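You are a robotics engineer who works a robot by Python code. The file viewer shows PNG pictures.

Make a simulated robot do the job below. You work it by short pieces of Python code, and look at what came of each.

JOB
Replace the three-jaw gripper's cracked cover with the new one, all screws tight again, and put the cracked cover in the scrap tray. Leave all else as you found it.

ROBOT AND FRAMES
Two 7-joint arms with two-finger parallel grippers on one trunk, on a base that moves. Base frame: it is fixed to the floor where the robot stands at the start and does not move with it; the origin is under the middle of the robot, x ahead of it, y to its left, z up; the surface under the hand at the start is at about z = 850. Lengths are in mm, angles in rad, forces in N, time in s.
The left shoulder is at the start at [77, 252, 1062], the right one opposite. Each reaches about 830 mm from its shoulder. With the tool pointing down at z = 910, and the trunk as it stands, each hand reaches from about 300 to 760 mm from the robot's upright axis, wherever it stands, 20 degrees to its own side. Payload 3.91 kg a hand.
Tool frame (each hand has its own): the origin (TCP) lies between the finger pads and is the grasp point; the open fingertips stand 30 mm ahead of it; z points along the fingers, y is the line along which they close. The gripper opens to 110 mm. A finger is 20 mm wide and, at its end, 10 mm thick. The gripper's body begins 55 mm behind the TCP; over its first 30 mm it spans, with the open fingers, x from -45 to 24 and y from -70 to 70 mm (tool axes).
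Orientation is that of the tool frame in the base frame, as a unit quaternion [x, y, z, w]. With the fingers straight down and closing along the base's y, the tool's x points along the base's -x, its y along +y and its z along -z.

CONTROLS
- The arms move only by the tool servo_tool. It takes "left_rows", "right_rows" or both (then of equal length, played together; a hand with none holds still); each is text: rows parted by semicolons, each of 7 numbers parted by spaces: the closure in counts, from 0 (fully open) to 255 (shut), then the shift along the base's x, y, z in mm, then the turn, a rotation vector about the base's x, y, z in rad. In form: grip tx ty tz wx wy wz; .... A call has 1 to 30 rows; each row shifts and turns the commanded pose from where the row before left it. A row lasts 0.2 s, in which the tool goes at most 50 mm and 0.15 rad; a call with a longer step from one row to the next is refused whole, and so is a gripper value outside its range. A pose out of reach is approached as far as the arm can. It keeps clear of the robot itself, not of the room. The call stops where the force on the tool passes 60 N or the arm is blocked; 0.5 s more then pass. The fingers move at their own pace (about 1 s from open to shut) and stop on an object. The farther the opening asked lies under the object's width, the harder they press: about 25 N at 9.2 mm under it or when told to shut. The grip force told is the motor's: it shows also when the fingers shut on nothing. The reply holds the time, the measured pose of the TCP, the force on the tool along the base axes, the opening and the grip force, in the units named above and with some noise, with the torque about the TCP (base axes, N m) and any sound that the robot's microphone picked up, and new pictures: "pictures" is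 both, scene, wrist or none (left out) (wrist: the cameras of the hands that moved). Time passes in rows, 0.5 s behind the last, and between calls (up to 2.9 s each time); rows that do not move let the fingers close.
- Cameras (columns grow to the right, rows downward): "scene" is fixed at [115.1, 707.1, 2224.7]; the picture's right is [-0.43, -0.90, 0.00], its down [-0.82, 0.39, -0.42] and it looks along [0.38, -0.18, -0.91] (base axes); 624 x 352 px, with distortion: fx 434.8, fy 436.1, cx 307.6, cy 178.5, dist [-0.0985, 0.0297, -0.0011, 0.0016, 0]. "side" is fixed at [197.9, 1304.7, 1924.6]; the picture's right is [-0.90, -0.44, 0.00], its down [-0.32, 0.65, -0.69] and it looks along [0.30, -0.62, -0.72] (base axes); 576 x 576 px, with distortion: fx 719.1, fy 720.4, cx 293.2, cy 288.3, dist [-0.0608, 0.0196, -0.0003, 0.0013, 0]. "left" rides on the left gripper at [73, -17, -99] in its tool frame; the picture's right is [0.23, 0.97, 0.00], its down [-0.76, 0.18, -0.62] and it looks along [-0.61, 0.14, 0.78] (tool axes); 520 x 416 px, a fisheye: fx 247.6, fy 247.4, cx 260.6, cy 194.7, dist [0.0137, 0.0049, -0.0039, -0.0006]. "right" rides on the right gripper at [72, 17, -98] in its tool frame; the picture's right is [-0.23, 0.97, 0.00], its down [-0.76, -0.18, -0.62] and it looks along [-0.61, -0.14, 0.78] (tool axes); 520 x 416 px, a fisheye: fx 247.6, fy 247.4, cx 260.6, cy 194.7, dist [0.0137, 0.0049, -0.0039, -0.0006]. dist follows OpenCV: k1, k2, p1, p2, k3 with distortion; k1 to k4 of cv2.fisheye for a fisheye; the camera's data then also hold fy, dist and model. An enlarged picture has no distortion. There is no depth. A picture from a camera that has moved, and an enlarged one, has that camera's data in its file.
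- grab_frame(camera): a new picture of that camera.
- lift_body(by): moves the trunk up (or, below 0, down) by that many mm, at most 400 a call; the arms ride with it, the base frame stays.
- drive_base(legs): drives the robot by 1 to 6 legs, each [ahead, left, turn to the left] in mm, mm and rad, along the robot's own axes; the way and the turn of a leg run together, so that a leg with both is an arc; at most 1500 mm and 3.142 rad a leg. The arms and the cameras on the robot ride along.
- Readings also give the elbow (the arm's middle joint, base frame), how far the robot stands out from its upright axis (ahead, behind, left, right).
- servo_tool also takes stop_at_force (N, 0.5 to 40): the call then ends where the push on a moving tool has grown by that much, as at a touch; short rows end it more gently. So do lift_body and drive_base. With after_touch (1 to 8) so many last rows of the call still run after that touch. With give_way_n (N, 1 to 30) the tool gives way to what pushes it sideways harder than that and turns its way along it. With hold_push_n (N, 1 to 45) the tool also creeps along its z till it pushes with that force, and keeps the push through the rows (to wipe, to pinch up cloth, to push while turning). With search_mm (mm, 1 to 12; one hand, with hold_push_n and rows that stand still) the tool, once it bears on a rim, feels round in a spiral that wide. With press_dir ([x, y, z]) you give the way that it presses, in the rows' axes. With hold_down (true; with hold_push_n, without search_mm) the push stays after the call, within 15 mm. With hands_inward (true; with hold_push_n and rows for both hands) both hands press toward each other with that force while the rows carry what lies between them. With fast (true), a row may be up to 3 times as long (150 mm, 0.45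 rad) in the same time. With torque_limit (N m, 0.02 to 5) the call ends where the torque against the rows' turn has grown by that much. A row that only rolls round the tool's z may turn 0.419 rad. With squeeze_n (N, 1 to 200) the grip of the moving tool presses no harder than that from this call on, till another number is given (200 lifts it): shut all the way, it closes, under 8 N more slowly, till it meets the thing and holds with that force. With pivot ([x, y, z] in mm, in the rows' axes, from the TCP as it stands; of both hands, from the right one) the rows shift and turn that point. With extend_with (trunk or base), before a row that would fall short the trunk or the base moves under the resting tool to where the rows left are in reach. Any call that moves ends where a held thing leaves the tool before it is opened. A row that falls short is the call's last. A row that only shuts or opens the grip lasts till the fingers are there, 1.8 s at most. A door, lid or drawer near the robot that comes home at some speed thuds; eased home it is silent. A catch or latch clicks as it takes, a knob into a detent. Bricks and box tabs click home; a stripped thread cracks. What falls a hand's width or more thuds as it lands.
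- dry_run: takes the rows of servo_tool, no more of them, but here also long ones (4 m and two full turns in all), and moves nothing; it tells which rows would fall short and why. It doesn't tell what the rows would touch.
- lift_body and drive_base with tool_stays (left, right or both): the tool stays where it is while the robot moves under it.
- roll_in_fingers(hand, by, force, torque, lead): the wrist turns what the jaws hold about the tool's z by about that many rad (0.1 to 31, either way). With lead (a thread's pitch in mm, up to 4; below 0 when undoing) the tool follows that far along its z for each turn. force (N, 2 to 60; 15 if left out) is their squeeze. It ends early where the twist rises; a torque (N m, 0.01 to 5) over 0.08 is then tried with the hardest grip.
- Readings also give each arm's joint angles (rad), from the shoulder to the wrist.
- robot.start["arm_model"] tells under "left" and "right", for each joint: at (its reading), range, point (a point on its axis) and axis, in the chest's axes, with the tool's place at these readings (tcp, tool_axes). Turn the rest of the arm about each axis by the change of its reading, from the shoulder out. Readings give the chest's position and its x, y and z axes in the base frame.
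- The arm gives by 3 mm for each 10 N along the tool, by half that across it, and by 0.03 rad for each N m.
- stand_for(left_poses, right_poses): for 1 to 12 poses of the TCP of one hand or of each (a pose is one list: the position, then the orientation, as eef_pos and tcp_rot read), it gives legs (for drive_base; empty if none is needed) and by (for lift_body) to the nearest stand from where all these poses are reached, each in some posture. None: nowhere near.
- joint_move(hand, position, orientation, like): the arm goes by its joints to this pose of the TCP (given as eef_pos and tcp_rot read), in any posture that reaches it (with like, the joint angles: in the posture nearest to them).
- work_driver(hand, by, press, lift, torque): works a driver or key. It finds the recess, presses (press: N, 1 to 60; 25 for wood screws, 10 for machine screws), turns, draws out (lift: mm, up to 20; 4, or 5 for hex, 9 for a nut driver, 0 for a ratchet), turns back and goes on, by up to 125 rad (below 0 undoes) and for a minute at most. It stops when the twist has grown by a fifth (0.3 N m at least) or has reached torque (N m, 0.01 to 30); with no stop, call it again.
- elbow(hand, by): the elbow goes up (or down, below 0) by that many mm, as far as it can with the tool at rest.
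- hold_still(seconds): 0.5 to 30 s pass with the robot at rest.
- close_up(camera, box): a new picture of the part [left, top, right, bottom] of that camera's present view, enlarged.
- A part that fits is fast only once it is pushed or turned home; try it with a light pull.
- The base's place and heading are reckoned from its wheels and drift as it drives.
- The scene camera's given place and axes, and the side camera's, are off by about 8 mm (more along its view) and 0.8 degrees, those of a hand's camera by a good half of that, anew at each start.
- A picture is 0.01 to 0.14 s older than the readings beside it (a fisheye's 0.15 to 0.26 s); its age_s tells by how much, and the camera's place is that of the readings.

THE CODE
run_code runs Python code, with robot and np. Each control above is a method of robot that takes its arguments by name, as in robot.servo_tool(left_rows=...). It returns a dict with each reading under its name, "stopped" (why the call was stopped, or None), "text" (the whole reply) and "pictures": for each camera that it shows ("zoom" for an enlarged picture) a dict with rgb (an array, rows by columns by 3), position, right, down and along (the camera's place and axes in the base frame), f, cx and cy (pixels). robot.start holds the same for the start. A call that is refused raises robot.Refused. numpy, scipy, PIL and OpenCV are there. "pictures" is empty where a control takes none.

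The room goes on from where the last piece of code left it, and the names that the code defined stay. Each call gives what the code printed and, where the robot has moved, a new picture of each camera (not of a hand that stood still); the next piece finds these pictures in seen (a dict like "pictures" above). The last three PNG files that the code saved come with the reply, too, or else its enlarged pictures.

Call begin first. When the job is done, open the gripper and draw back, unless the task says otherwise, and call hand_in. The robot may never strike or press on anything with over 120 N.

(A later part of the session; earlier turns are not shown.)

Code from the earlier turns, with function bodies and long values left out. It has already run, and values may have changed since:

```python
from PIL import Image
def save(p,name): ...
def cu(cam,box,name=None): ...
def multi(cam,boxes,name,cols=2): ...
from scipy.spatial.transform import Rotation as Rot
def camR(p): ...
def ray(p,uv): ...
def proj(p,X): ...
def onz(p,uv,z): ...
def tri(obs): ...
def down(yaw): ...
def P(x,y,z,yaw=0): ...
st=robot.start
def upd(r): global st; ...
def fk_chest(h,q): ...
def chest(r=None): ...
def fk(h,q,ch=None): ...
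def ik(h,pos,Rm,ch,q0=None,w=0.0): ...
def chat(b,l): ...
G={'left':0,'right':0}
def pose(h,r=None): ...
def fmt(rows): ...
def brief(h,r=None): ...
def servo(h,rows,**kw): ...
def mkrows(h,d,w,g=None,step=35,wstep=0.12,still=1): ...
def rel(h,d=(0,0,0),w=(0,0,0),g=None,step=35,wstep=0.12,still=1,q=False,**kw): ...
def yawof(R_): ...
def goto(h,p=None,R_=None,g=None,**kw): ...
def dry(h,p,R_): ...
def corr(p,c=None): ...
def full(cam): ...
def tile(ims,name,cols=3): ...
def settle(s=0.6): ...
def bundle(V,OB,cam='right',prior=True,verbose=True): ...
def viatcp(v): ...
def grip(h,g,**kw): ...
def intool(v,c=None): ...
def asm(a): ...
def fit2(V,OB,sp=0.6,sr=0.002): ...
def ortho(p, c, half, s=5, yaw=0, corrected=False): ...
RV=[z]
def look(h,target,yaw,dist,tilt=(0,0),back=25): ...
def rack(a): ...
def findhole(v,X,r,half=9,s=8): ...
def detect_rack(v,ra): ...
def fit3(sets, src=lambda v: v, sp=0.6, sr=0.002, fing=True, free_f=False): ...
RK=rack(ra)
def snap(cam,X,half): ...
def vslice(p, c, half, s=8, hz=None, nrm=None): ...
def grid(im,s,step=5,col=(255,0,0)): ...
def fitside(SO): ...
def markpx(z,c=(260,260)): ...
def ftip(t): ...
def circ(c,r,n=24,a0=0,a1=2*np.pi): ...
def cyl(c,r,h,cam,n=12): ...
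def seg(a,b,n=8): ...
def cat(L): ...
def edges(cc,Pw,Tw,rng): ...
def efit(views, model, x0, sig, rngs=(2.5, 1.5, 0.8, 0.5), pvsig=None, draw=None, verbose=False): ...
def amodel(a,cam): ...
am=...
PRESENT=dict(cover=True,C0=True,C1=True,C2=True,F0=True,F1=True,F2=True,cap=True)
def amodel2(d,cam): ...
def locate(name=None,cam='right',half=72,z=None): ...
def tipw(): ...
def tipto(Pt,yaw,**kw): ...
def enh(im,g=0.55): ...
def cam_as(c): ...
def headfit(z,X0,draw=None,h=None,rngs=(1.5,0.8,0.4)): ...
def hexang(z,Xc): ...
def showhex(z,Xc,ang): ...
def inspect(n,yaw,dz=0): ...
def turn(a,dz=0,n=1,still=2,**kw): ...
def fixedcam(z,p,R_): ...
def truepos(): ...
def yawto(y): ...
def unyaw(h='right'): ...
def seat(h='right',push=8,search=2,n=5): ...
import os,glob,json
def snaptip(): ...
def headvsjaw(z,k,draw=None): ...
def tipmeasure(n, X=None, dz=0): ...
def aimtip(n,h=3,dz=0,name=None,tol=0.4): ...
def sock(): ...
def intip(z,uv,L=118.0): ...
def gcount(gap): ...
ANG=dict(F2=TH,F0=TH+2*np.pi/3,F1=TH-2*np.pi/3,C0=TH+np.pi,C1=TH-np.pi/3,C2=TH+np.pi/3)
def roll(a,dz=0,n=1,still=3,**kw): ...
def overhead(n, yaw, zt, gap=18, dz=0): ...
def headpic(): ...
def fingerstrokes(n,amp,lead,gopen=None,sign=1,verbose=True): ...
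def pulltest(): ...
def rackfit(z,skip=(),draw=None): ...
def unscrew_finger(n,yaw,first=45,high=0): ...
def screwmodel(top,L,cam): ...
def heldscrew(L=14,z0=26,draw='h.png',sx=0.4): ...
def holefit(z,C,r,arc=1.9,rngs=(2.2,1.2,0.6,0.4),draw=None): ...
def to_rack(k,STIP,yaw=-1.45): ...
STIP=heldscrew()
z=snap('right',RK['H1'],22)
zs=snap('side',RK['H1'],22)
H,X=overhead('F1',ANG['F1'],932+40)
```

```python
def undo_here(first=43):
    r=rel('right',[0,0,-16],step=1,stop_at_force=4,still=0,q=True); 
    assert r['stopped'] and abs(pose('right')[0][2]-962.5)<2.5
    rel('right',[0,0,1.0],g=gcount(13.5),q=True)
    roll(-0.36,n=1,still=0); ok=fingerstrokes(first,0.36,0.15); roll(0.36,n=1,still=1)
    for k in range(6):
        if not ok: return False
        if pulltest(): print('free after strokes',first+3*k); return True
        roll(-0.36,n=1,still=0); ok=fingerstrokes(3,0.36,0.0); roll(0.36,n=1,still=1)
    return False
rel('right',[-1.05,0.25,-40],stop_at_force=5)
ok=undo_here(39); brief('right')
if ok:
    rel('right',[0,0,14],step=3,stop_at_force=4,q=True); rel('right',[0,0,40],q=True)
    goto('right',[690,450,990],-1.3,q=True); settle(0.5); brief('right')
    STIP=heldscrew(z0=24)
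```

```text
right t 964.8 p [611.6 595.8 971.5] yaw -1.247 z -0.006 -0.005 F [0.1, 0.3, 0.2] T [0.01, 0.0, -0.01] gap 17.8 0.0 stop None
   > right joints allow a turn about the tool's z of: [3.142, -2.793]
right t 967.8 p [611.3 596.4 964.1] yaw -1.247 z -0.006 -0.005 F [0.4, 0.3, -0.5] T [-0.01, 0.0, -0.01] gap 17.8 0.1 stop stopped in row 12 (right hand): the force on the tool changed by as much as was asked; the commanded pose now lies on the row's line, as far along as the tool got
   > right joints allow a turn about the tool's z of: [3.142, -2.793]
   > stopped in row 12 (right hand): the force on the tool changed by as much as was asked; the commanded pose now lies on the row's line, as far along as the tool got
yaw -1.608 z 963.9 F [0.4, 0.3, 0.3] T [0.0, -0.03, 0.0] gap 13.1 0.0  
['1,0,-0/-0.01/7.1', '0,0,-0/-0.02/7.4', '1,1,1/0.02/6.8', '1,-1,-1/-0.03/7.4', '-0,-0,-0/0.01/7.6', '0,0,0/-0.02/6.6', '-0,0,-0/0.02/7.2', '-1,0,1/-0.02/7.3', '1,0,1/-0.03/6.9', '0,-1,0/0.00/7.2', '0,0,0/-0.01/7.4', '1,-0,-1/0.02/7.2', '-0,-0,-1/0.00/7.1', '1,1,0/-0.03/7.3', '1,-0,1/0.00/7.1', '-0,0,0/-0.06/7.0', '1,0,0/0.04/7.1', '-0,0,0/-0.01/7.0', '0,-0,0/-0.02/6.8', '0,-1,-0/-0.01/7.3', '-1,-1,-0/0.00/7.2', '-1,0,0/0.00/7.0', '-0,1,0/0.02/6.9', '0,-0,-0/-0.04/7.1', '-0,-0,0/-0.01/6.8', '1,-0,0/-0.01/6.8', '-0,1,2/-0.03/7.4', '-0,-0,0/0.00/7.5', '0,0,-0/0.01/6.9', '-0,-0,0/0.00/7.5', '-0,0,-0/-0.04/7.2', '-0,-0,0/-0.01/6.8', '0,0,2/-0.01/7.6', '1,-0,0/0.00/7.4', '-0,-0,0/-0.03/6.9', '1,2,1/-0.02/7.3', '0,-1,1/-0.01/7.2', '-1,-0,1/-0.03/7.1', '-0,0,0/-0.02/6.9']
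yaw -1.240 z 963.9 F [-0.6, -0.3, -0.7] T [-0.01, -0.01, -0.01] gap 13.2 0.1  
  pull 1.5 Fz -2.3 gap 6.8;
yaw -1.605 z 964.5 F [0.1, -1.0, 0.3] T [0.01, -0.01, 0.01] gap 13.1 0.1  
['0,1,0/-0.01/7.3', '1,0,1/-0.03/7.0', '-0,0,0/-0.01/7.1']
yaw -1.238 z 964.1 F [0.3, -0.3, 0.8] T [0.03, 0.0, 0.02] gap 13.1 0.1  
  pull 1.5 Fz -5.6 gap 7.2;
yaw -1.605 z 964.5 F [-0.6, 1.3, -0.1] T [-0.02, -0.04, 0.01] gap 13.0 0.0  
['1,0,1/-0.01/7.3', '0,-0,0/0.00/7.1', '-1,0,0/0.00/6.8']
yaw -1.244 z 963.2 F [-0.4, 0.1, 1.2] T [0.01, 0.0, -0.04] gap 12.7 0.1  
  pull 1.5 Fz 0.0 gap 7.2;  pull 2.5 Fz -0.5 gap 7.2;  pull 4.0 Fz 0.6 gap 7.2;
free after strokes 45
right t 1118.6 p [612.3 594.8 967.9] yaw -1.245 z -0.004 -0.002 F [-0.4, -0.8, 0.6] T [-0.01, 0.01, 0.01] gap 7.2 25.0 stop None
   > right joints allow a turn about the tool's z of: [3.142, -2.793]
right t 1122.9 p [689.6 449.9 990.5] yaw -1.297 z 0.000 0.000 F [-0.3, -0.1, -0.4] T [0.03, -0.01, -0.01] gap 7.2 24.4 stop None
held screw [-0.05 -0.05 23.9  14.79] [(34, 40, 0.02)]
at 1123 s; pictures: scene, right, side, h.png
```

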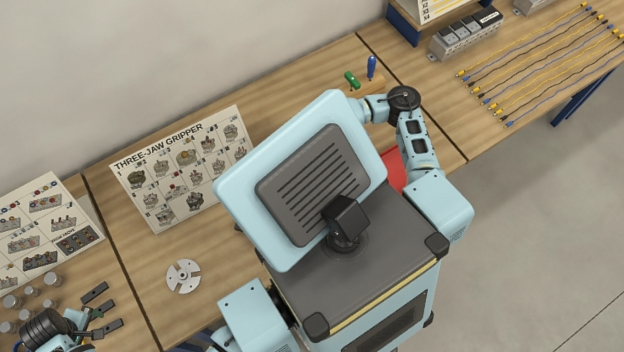

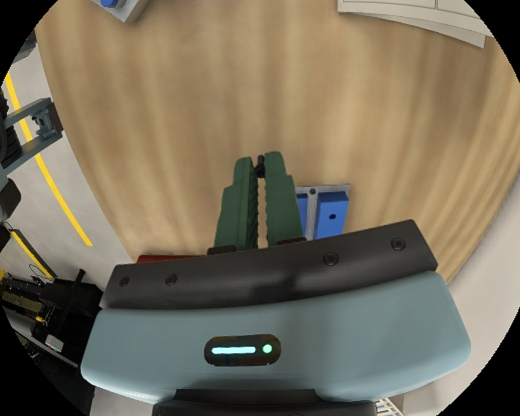

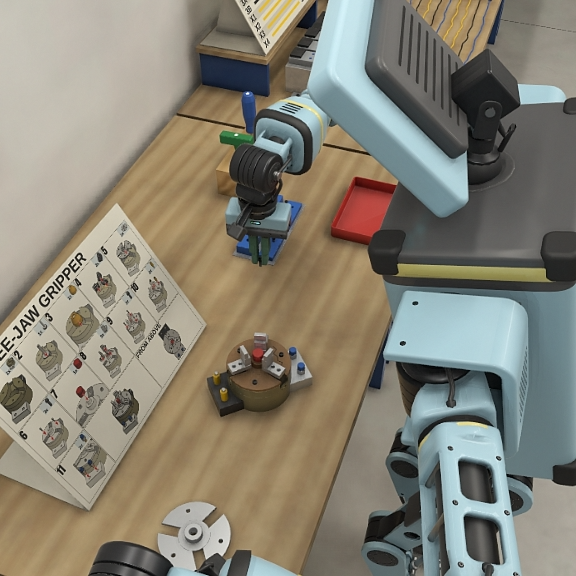

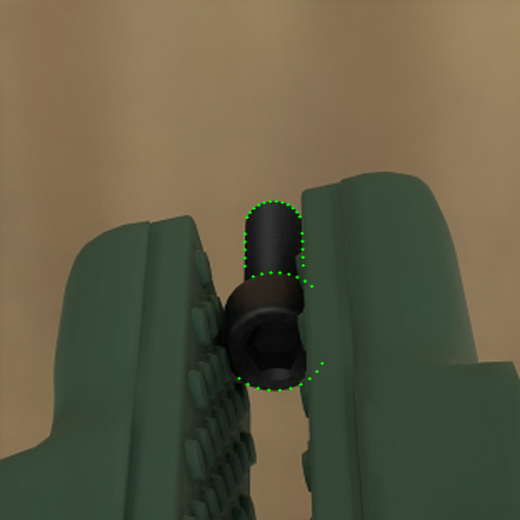

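```python
def rackmodel(d,cam,skip=()):
    Rz=Rot.from_rotvec([0,0,d[3]]); c=RK['H2']; L=[]
    for k in RK:
        if k not in skip: L.append(circ(c+Rz.apply(RK[k]-c)+d[:3],d[4] if k[0]=='H' else (d[5] if k<'K2' else d[6]),20))
    return cat(L)
rr=efit(RV[:2]+[RV[-1]],lambda d,cam:rackmodel(d,cam),[0,0,0,0,3,4.6,3.7],[.01,.01,.01,1e-5,1,1,1],pvsig=(1.5,0.002),rngs=(1.5,0.8,0.5),verbose=True); print(rr)
OCC={'H0','H1'}
def racklocate(k,draw=None):
    z=snap('right',RK[k]+[24,0,5],62)
    d=efit([z],lambda d,cam:rackmodel(np.r_[d,rr[4:]],cam,OCC),[0,0,0,0],[3,3,1.2,0.01],rngs=(2.5,1.5,0.8,0.5),draw=draw)
    print('rack',d,efit.info); return RK['H2']+Rot.from_rotvec([0,0,d[3]]).apply(RK[k]-RK['H2'])+d[:3]
def to_rack(k,STIP,yaw=-1.45):
    C=RK[k]; R_=down(yaw)
    goto('right',C+[0,0,40]-R_.apply(STIP),yaw,q=True); goto('right',C+[0,0,11]-R_.apply(STIP),yaw,stop_at_force=4,q=True); settle(0.5)
    C2=racklocate(k,'g.png'); z=snap('right',C2,22); Hh=holefit(z,C2,3.3,rngs=(1.0,0.6,0.4)); p,R_=pose('right'); e=Hh-(p+R_.apply(STIP)); print('hole',Hh-C2,efit.info,'e',e)
    rel('right',[e[0],e[1],e[2]+2],q=True,still=2,step=5)
    z=snap('right',C,22); zs=snap('side',C,22); return z,zs
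z,zs=to_rack('H2',STIP)
r=rel('right',[0,0,-16],step=1,stop_at_force=3,still=0,q=True); settle(0.5); print('tip z',(pose('right')[0]+pose('right')[1].apply(STIP)))
tile([Image.open('g.png'),enh(z['rgb'],0.8),enh(zs['rgb'],0.8),enh(snap('side',RK['H2'],22)['rgb'],0.8)],'a.png',2); os.remove('g.png')
```

```text
inliers/total/med [(199, 200, 0.05), (199, 200, 0.05), (179, 200, 0.05)]
[[-0.59  1.65 -1.    1.53  0.58  0.83]
 [-1.83  1.29  0.17 -0.49  1.39 -1.  ]
 [-0.27  2.13 -0.68 -0.69  0.58  0.21]]
[ 0.   -0.    0.   -0.    2.9   4.58  3.53]
rack [ 0.98  0.52 -0.41 -0.  ] [(96, 160, 0.03)]
hole [-0.26 -0.49  0.  ] [(22, 24, 0.06)] e [  1.13  -0.09 -10.27]
right t 1131.0 p [745.3 267.9 895.4] yaw -1.445 z 0.000 -0.003 F [-0.4, -0.7, 0.6] T [-0.04, 0.02, -0.03] gap 7.2 24.8 stop stopped in row 14 (right hand): the force on the tool changed by as much as was asked; the commanded pose now lies on the row's line, as far along as the tool got
   > right joints allow a turn about the tool's z of: [3.665, -2.269]
   > stopped in row 14 (right hand): the force on the tool changed by as much as was asked; the commanded pose now lies on the row's line, as far along as the tool got
tip z [745.27 267.72 851.72]
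at 1131 s; pictures: scene, right, side, a.png
```

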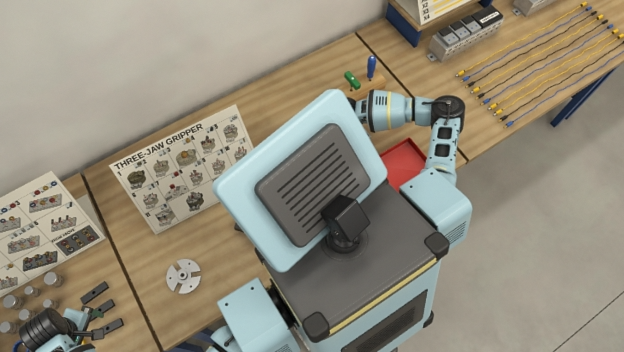

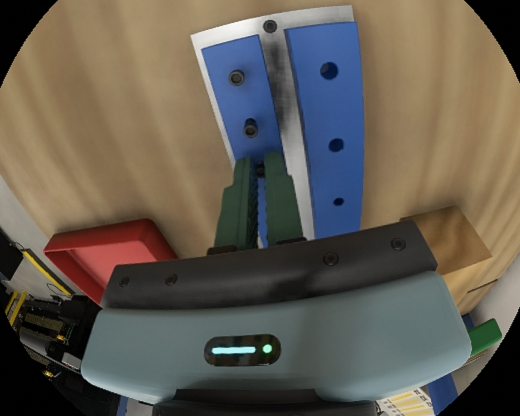

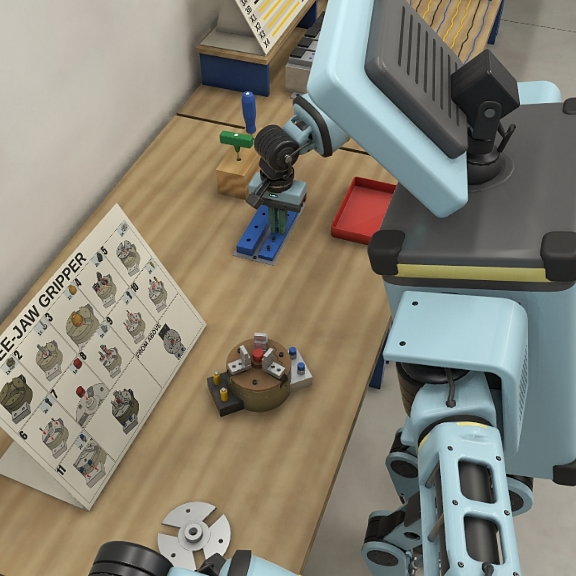

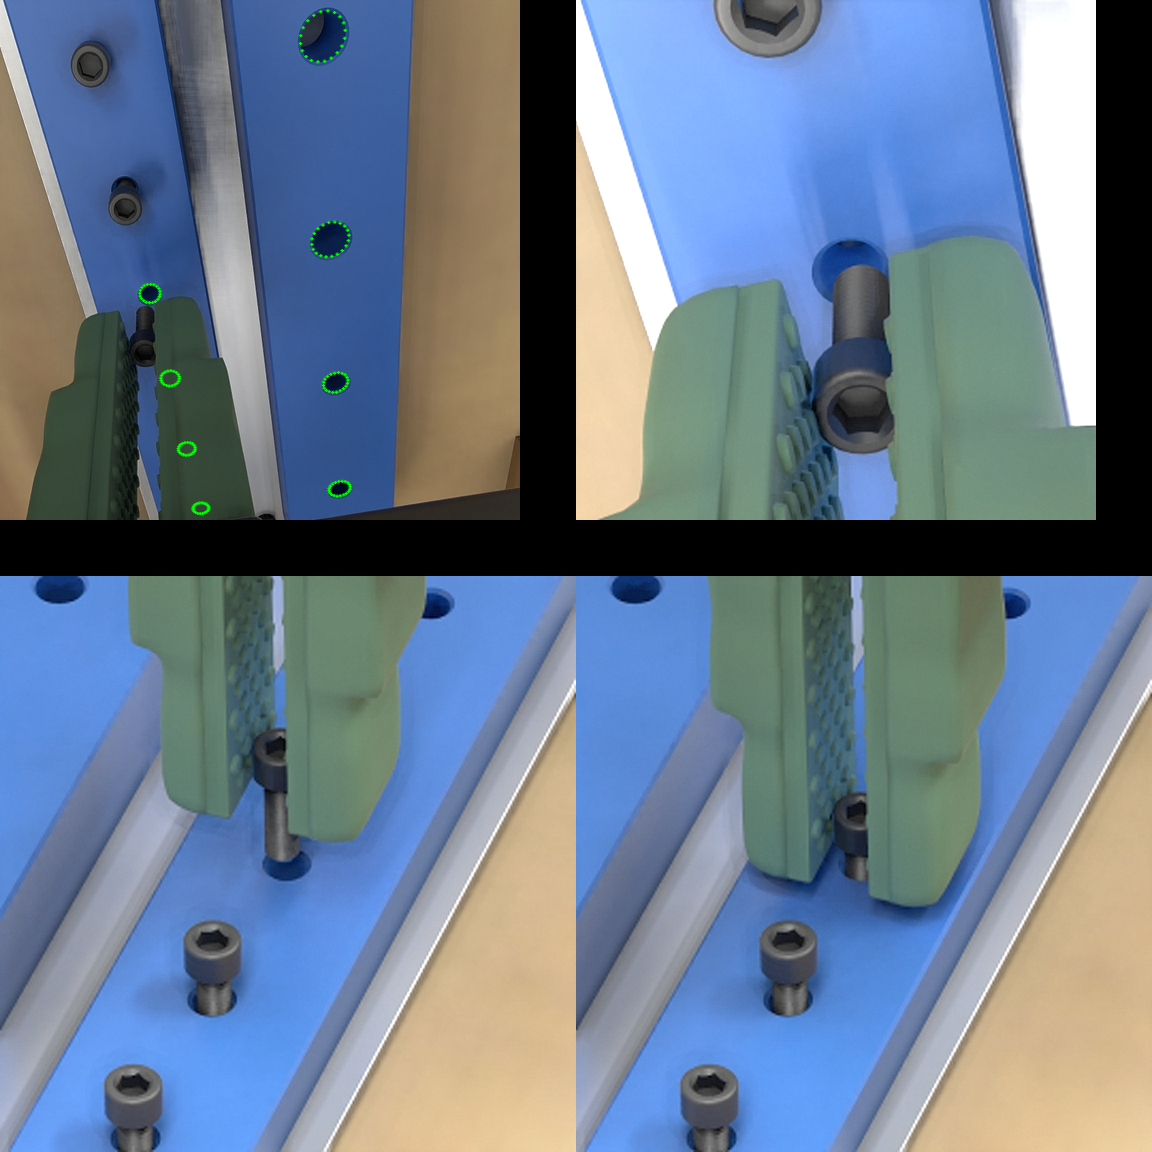

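```python
OCC.add('H2')
grip('right',gcount(16)); rel('right',[0,0,30],q=True); goto('right',[700,420,1010],-1.2,g=gcount(60),q=True)
def topview(c,yaw,zt=1005):
    # put the camera straight over c
    R_=down(yaw); p=np.array([c[0],c[1],0])-R_.apply([62,14,0]); p[2]=zt
    if pose('right')[0][2]<zt-3: rel('right',[0,0,zt-pose('right')[0][2]],q=True)
    rel('right',p-pose('right')[0],[0,0,yaw-unyaw()],q=True,wstep=0.15); goto('right',p,yaw,q=True); settle(0.5)
topview(am[:2],-1.5); X=locate(); z=snap('right',X['c']+[0,0,14],52)
o=ortho(z,[*X['c'][:2],932+X['d'][2]],60,8,yaw=ANG['F2']); save(grid(o,8),'a.png')
save(snap('side',X['c']+[0,0,14],50),'b.png')
```

```text
locate [-1.44  0.86 -1.1 ] dth 0.0027 [(147, 200, 0.1)]
at 1138 s; pictures: scene, right, side, a.png, b.png
```

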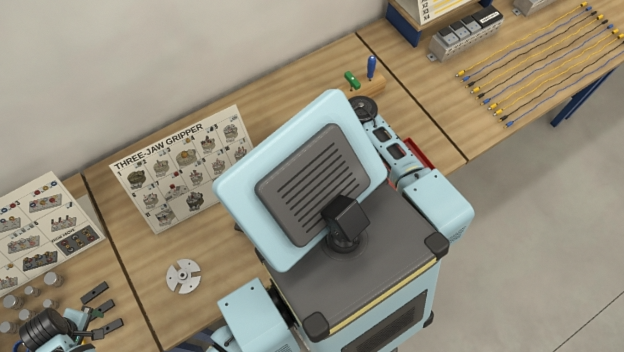

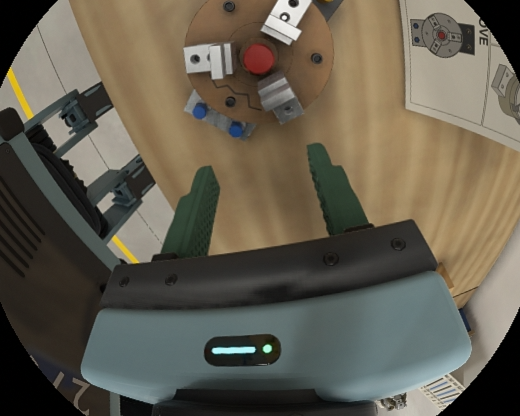

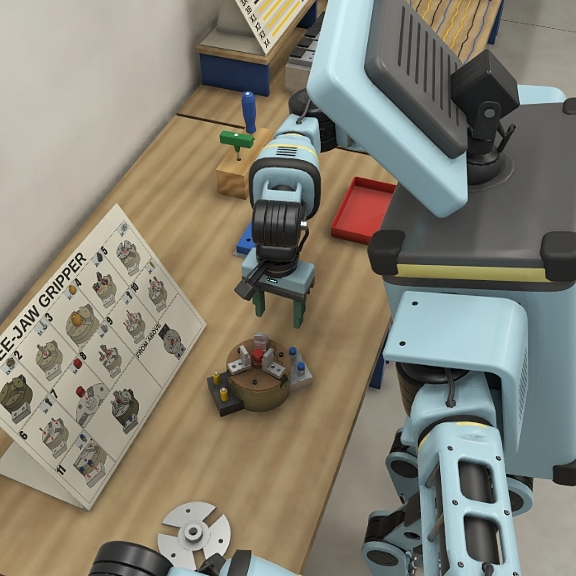

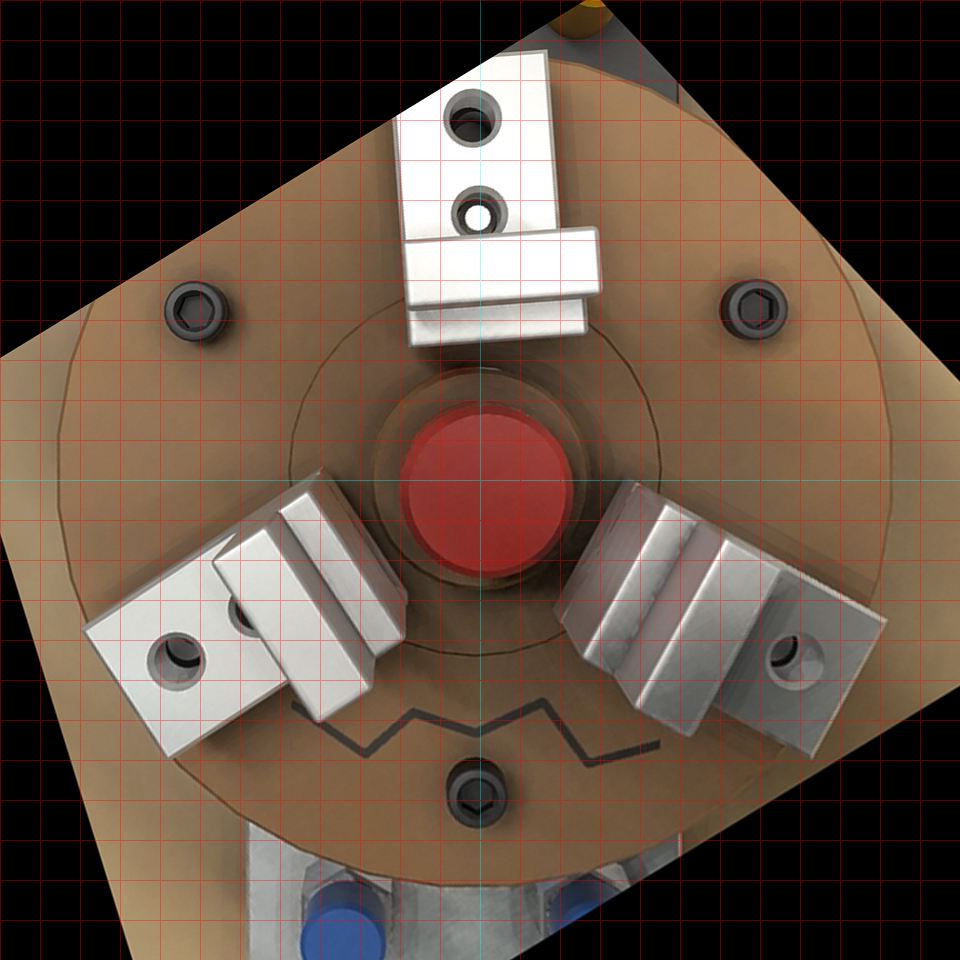

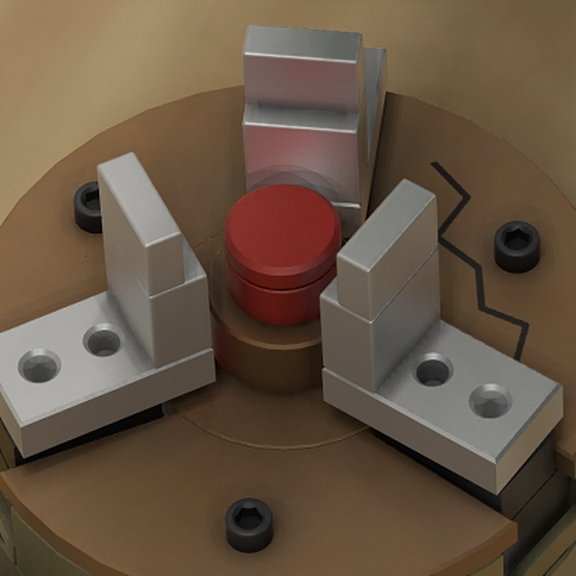

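```python
def er(n): return np.array([np.cos(ANG[n]),np.sin(ANG[n]),0])
def et(n): return np.array([-np.sin(ANG[n]),np.cos(ANG[n]),0])
CEN=np.array([am[0],am[1],0])
def over(p,yaw,g=None,zsafe=1010):
    if pose('right')[0][2]<zsafe-3: rel('right',[0,0,zsafe-pose('right')[0][2]],q=True)
    d=np.array([p[0],p[1],max(zsafe,p[2])])-pose('right')[0]
    rel('right',d,[0,0,yaw-unyaw()],g=g,q=True,wstep=0.15); return goto('right',[p[0],p[1],max(zsafe,p[2])],yaw,q=True)
def pick_jaw(n,yaw):
    P_=CEN+30*er(n); over(P_,yaw,gcount(31),1005); settle(0.5); X=locate()
    e=np.array([*X['c'][:2],X['d'][2]+956.5])+30*er(n)-pose('right')[0]
    rel('right',[e[0],e[1],0],q=True); r=rel('right',[0,0,e[2]],step=5,stop_at_force=5,q=True)
    assert not r['stopped']
    grip('right',255); settle(0.5); brief('right')
    r=rel('right',[0,0,12],step=1.5,stop_at_force=8); return r
r=pick_jaw('F2',ANG['F2']-np.pi+0.03)
p,R_=pose('right'); tile([enh(snap('right',p+R_.apply([8,0,28]),30)['rgb'],0.8),snap('side',CEN+30*er('F2')+[0,0,930],40)],'a.png')
```

```text
locate [0.26 1.47 1.15] dth -0.0012 [(88, 200, 0.13)]
right t 1144.8 p [616.9 662.5 956.7] yaw -2.257 z 0.002 0.001 F [-0.2, -0.5, 0.3] T [-0.04, 0.02, -0.02] gap 20.2 25.3 stop None
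right t 1146.8 p [616.9 663.3 968.9] yaw -2.257 z 0.002 0.001 F [-0.2, -0.3, 0.1] T [-0.03, 0.01, 0.0] gap 20.2 25.0 stop None
   > right joints allow a turn about the tool's z of: [2.269, -3.84]
at 1147 s; pictures: scene, right, side, a.png
```

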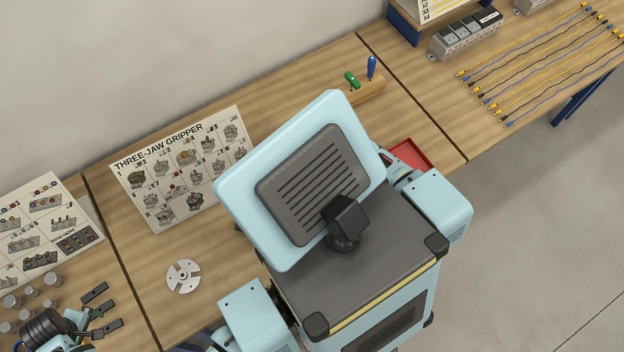

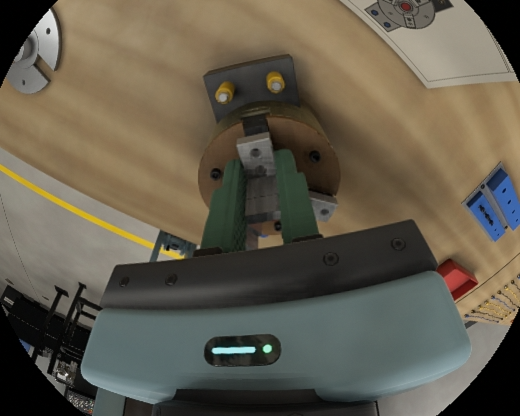

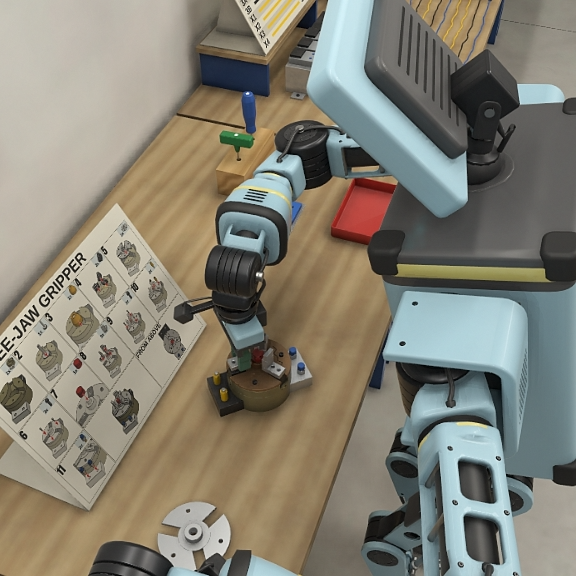

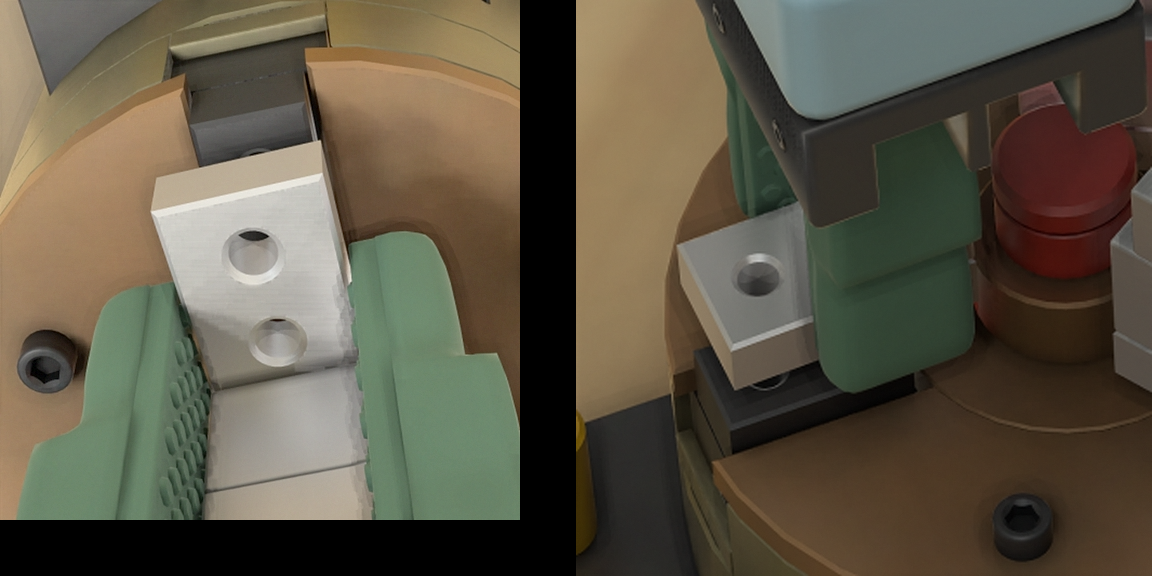

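```python
PL={}
def setdown(name,xy,yaw,ztcp):
    over([xy[0],xy[1],1015],yaw,zsafe=1015); goto('right',[xy[0],xy[1],ztcp+10],yaw,q=True)
    r=rel('right',[0,0,-18],step=1.5,stop_at_force=4,still=0,q=True); assert r['stopped']
    PL[name]=pose('right'); 
setdown('J2',(670,500),-1.45,881); grip('right',gcount(34)); rel('right',[0,0,60],q=True)
r=pick_jaw('F0',ANG['F0']-np.pi+0.02)
if not r['stopped']:
    setdown('J0',(610,485),-1.45,881); grip('right',gcount(34)); rel('right',[0,0,60],q=True)
over(CEN+30*er('F1'),-3.9,gcount(31),1005); print(st['right_joint angles'])
P_=CEN+30*er('F1')
for zz in (1005,956): print(robot.dry_run(right_rows=fmt([[G['right'],0,0,0,0,0,-0.5],[G['right'],0,0,zz-1005,0,0,0]]))['text'])
```

```text
right t 1153.0 p [668.9 500.7 884.3] yaw -1.449 z -0.006 0.002 F [-0.6, -0.4, -0.3] T [-0.02, -0.02, -0.01] gap 20.2 25.1 stop stopped in row 5 (right hand): the force on the tool changed by as much as was asked; the commanded pose now lies on the row's line, as far along as the tool got
   > right joints allow a turn about the tool's z of: [3.491, -2.967]
   > stopped in row 5 (right hand): the force on the tool changed by as much as was asked; the commanded pose now lies on the row's line, as far along as the tool got
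locate [-0.52  0.11 -0.07] dth 0.0000 [(139, 200, 0.07)]
right t 1163.2 p [567.1 645.  957.4] yaw -0.180 z 0.002 0.002 F [0.1, 0.4, -0.5] T [0.03, 0.01, 0.0] gap 19.8 24.6 stop None
right t 1165.3 p [567.  644.2 967.3] yaw -0.180 z 0.002 0.002 F [0.9, -0.4, 0.0] T [0.0, -0.02, 0.03] gap 19.8 24.7 stop None
   > right joints allow a turn about the tool's z of: [4.189, -1.92]
right t 1172.1 p [609.4 485.6 882.2] yaw -1.452 z -0.001 0.001 F [0.4, 0.1, 0.5] T [-0.02, -0.01, -0.03] gap 19.8 24.8 stop stopped in row 8 (right hand): the force on the tool changed by as much as was asked; the commanded pose now lies on the row's line, as far along as the tool got
   > right joints allow a turn about the tool's z of: [3.316, -3.142]
   > stopped in row 8 (right hand): the force on the tool changed by as much as was asked; the commanded pose now lies on the row's line, as far along as the tool got
[1.642, 0.079, -1.459, 1.812, -1.751, 1.702, 2.583]
every row is in reach
every row is in reach
at 1179 s; pictures: scene, right, side, 1407_zoom.png
```

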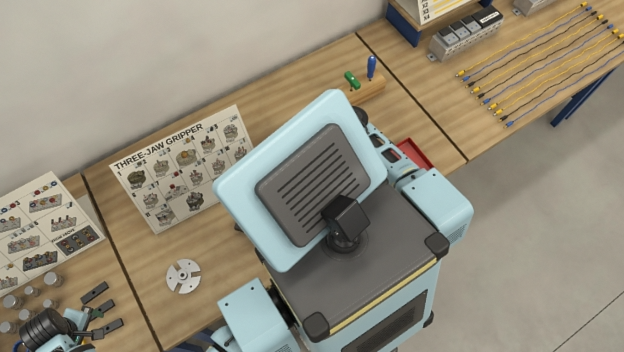

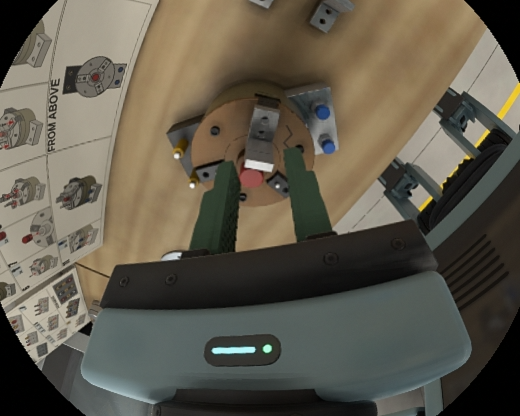

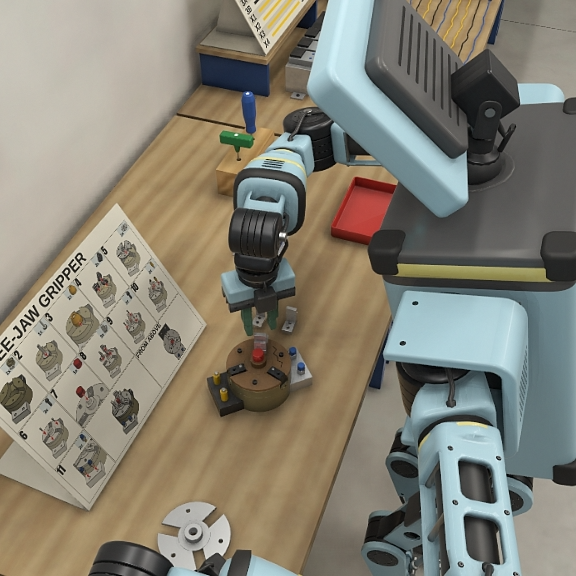

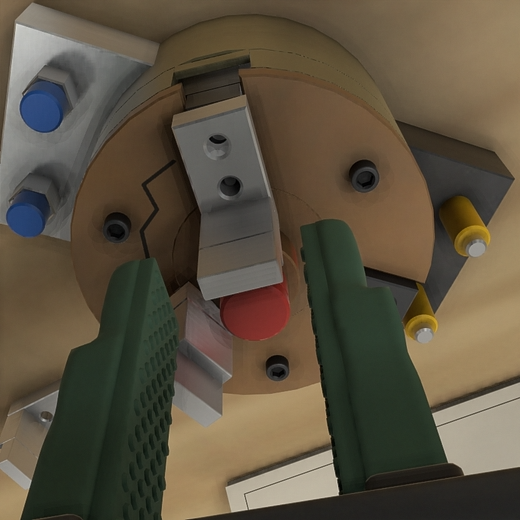

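```python
settle(0.5); brief('right'); print(unyaw(),PL.keys())
r=pick_jaw('F1',ANG['F1']-np.pi); print(unyaw(),st['right_joint angles'])
if not r['stopped'] and st['right_finger_gap']>18:
    rel('right',[0,0,48],q=True); rel('right',w=[0,0,1.5],q=True)
    setdown('J1',(650,420),-1.45,882); grip('right',gcount(34)); rel('right',[0,0,60],q=True)
topview(am[:2],-1.5); X=locate(); z=snap('right',X['c']+[0,0,4],62); BARE=z
o=ortho(z,[*X['c'][:2],922+X['d'][2]],60,8,yaw=ANG['F2']); save(grid(o,8),'a.png')
save(snap('side',X['c']+[0,0,14],60),'b.png')
```

```text
right t 1179.9 p [ 605.8  610.4 1005.7] yaw 2.379 z 0.001 0.008 F [0.5, 0.4, 0.2] T [-0.01, 0.06, 0.04] gap 30.9 0.0 stop None
-3.9041074445611947 dict_keys(['J2', 'J0'])
locate [ 0.02  1.75 -0.53] dth 0.0044 [(140, 200, 0.09)]
right t 1186.7 p [605.8 610.4 957.4] yaw 1.899 z 0.001 0.004 F [-0.2, -0.3, 0.3] T [0.01, 0.01, 0.0] gap 19.9 25.2 stop None
right t 1188.8 p [606.5 609.  968.4] yaw 1.899 z 0.001 0.004 F [-1.0, 0.5, 0.1] T [0.01, -0.01, -0.02] gap 19.9 24.5 stop None
   > right joints allow a turn about the tool's z of: [0.0, -5.934]
-4.3841885352010275 [1.435, 0.063, -1.365, 1.792, -1.95, 1.817, 2.993]
right t 1198.5 p [650.2 419.  886.7] yaw -1.449 z 0.001 0.004 F [-0.4, -0.2, 0.9] T [0.0, 0.02, 0.01] gap 19.8 25.0 stop stopped in row 5 (right hand): the force on the tool changed by as much as was asked; the commanded pose now lies on the row's line, as far along as the tool got
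   > right joints allow a turn about the tool's z of: [3.491, -2.967]
   > stopped in row 5 (right hand): the force on the tool changed by as much as was asked; the commanded pose now lies on the row's line, as far along as the tool got
locate [-0.49 -0.02  0.51] dth 0.0022 [(125, 200, 0.11)]
at 1204 s; pictures: scene, right, side, a.png, b.png
```

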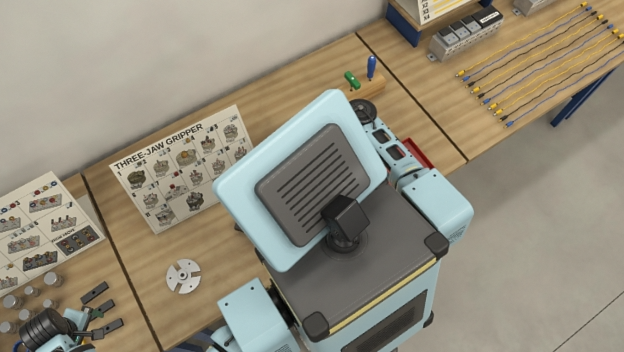

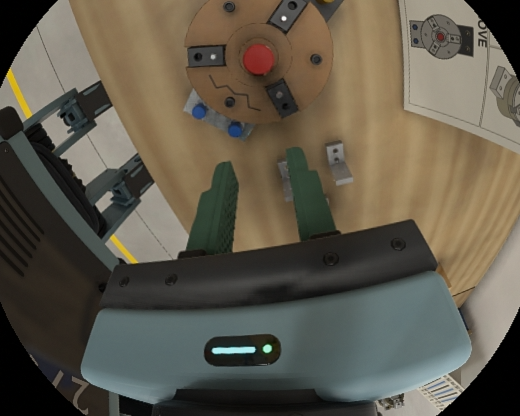

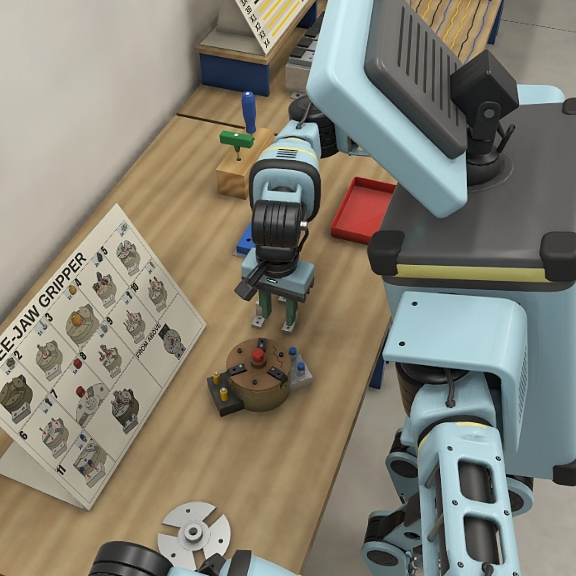

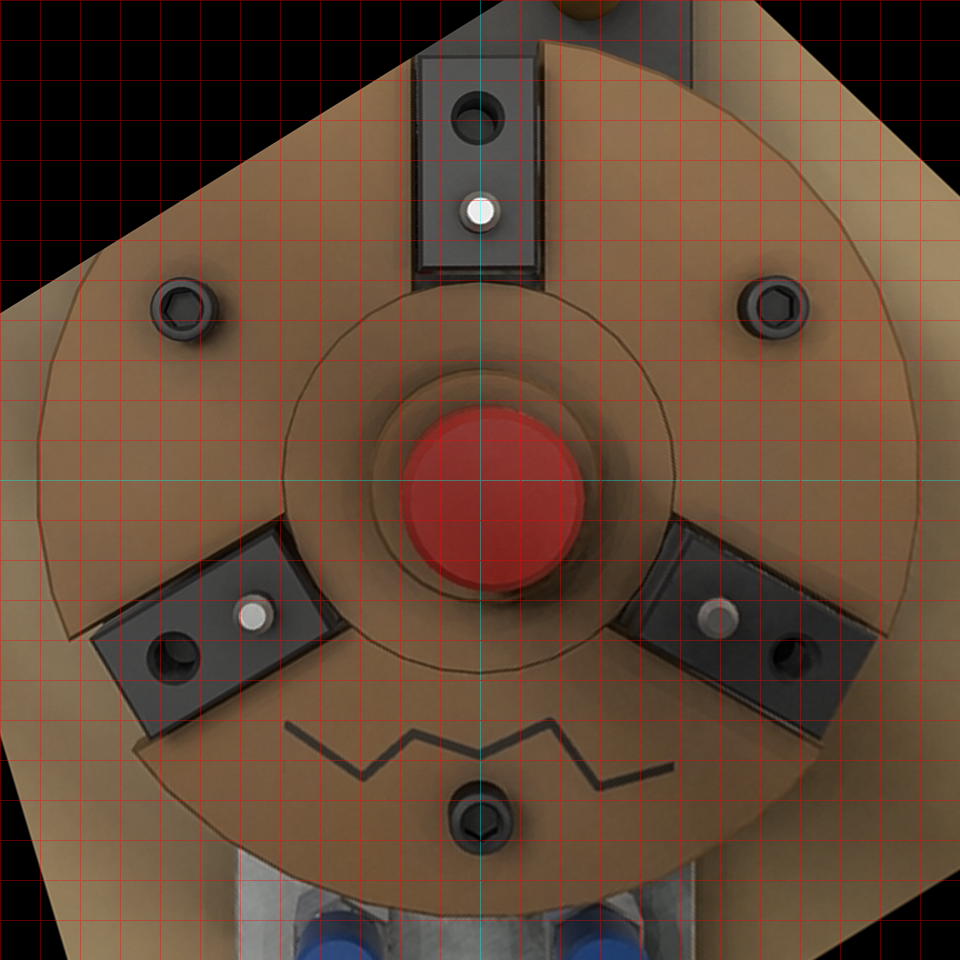

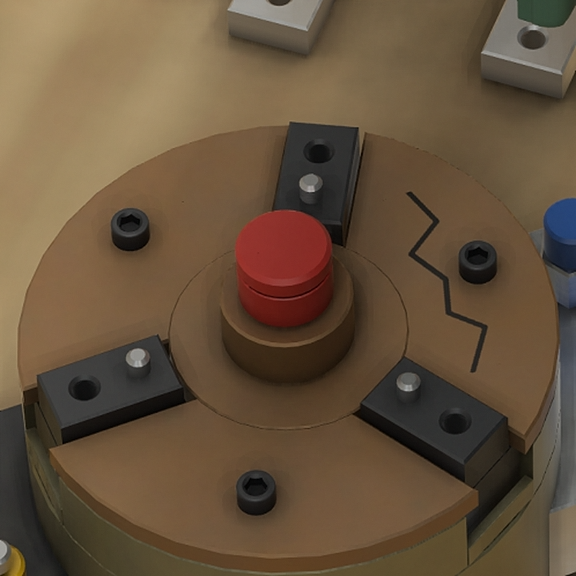

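```python
CAPREF=snap('side',[am[0],am[1],935],30); SLREF=snap('side',[am[0],am[1],925],62)
P_=np.array([*am[:2],1005]); over(P_,-1.3,gcount(32),1005); settle(0.5); X=locate()
e=X['cap']+[0,0,20]-pose('right')[0]; print(e)
rel('right',[e[0],e[1],0],q=True); r=rel('right',[0,0,e[2]],step=5,stop_at_force=5,q=True)
grip('right',255); settle(0.5); brief('right'); CAPZ=pose('right')[0].copy()
for i in range(5):
    r=rel('right',[0,0,1.0],still=3,q=True); print(i+1,r['right_wrist_force'],r['right_eef_pos'],r['right_finger_gap'])
    if r['right_wrist_force'][2]<-9: break
brief('right')
p,R_=pose('right'); tile([enh(snap('right',p+R_.apply([0,0,30]),25)['rgb'],0.8),snap('side',[am[0],am[1],935],30),CAPREF],'a.png')
```

```text
locate [-0.18  0.32 -0.68] dth 0.0026 [(127, 200, 0.08)]
[ -1.46  -0.73 -37.51]
right t 1209.4 p [596.7 639.2 969. ] yaw -1.300 z 0.005 0.006 F [1.2, 0.9, -0.1] T [0.04, 0.0, 0.01] gap 19.0 24.2 stop None
1 [-0.3, -0.3, 0.1] [596.8, 639.2, 969.0] 19.0
2 [-0.7, -0.2, 0.5] [595.5, 639.4, 971.3] 19.0
3 [-0.5, -0.1, -5.1] [595.7, 639.4, 971.8] 19.0
4 [-1.5, 0.6, -6.4] [595.8, 639.5, 971.8] 19.0
5 [-0.3, -0.6, 0.2] [596.0, 639.9, 973.0] 19.0
right t 1214.9 p [596.  639.9 973. ] yaw -1.300 z 0.005 0.006 F [-0.3, -0.6, 0.2] T [0.01, 0.0, 0.0] gap 19.0 25.1 stop None
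   > right joints allow a turn about the tool's z of: [3.142, -2.967]
   > heard: pop
at 1215 s; pictures: scene, right, side, a.png
```

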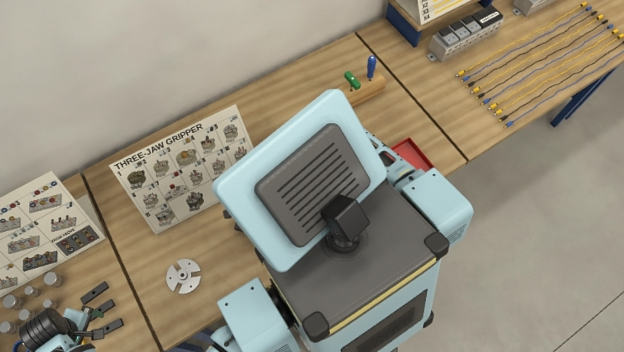

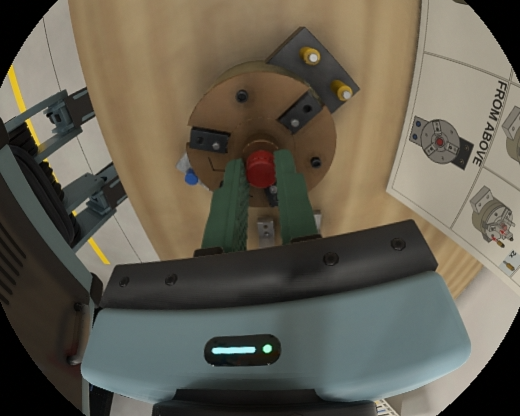

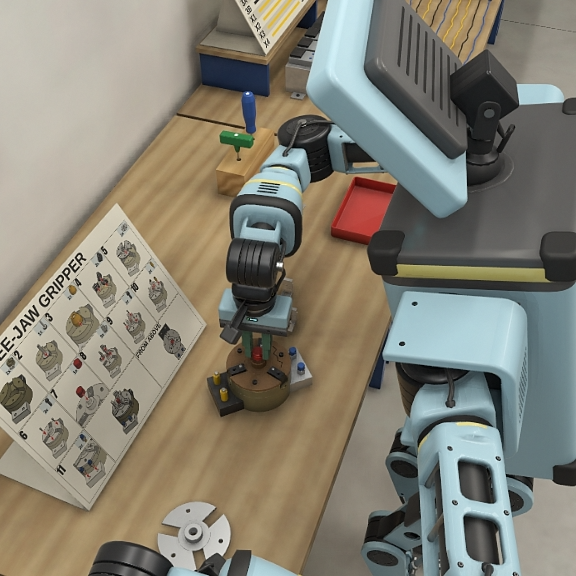

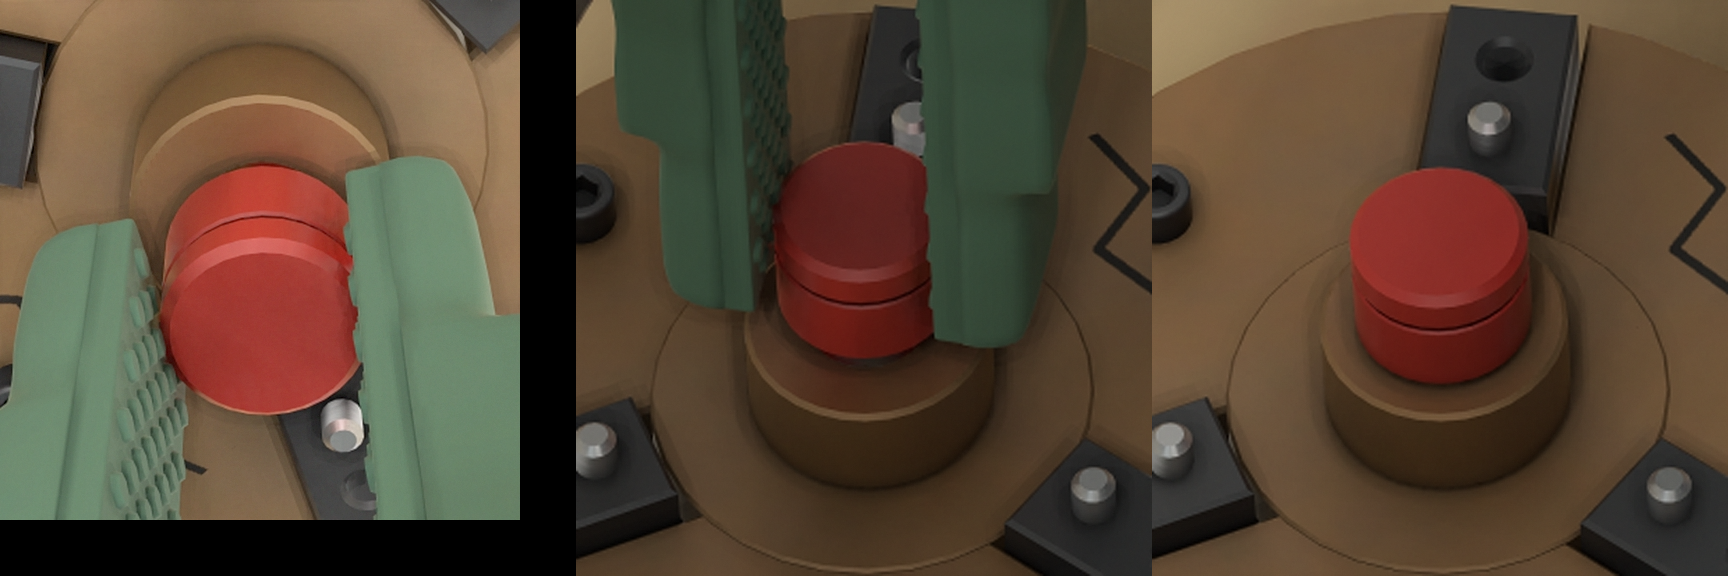

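```python
r=rel('right',[0,0,14],step=2,stop_at_force=8)
setdown('cap',(575,420),-1.3,881); grip('right',gcount(34)); rel('right',[0,0,60],q=True)
PRESENT['cap']=False
topview(am[:2],-1.5); X=locate(); z=snap('right',X['c']+[0,0,4],62); BARE2=z
tile([z,snap('side',[am[0],am[1],930],30)],'a.png')
```

```text
right t 1216.7 p [595.2 639.9 987.4] yaw -1.300 z 0.005 0.006 F [0.7, -0.8, 0.1] T [-0.05, -0.02, 0.02] gap 19.0 25.1 stop None
   > right joints allow a turn about the tool's z of: [3.142, -2.967]
right t 1222.8 p [576.  420.1 887.2] yaw -1.300 z -0.000 0.003 F [0.2, -0.3, -0.5] T [-0.01, 0.0, -0.02] gap 19.0 24.8 stop stopped in row 6 (right hand): the force on the tool changed by as much as was asked; the commanded pose now lies on the row's line, as far along as the tool got
   > right joints allow a turn about the tool's z of: [3.491, -3.316]
   > stopped in row 6 (right hand): the force on the tool changed by as much as was asked; the commanded pose now lies on the row's line, as far along as the tool got
locate [-0.25 -0.44  0.11] dth 0.0021 [(107, 176, 0.11)]
at 1228 s; pictures: scene, right, side, a.png
```

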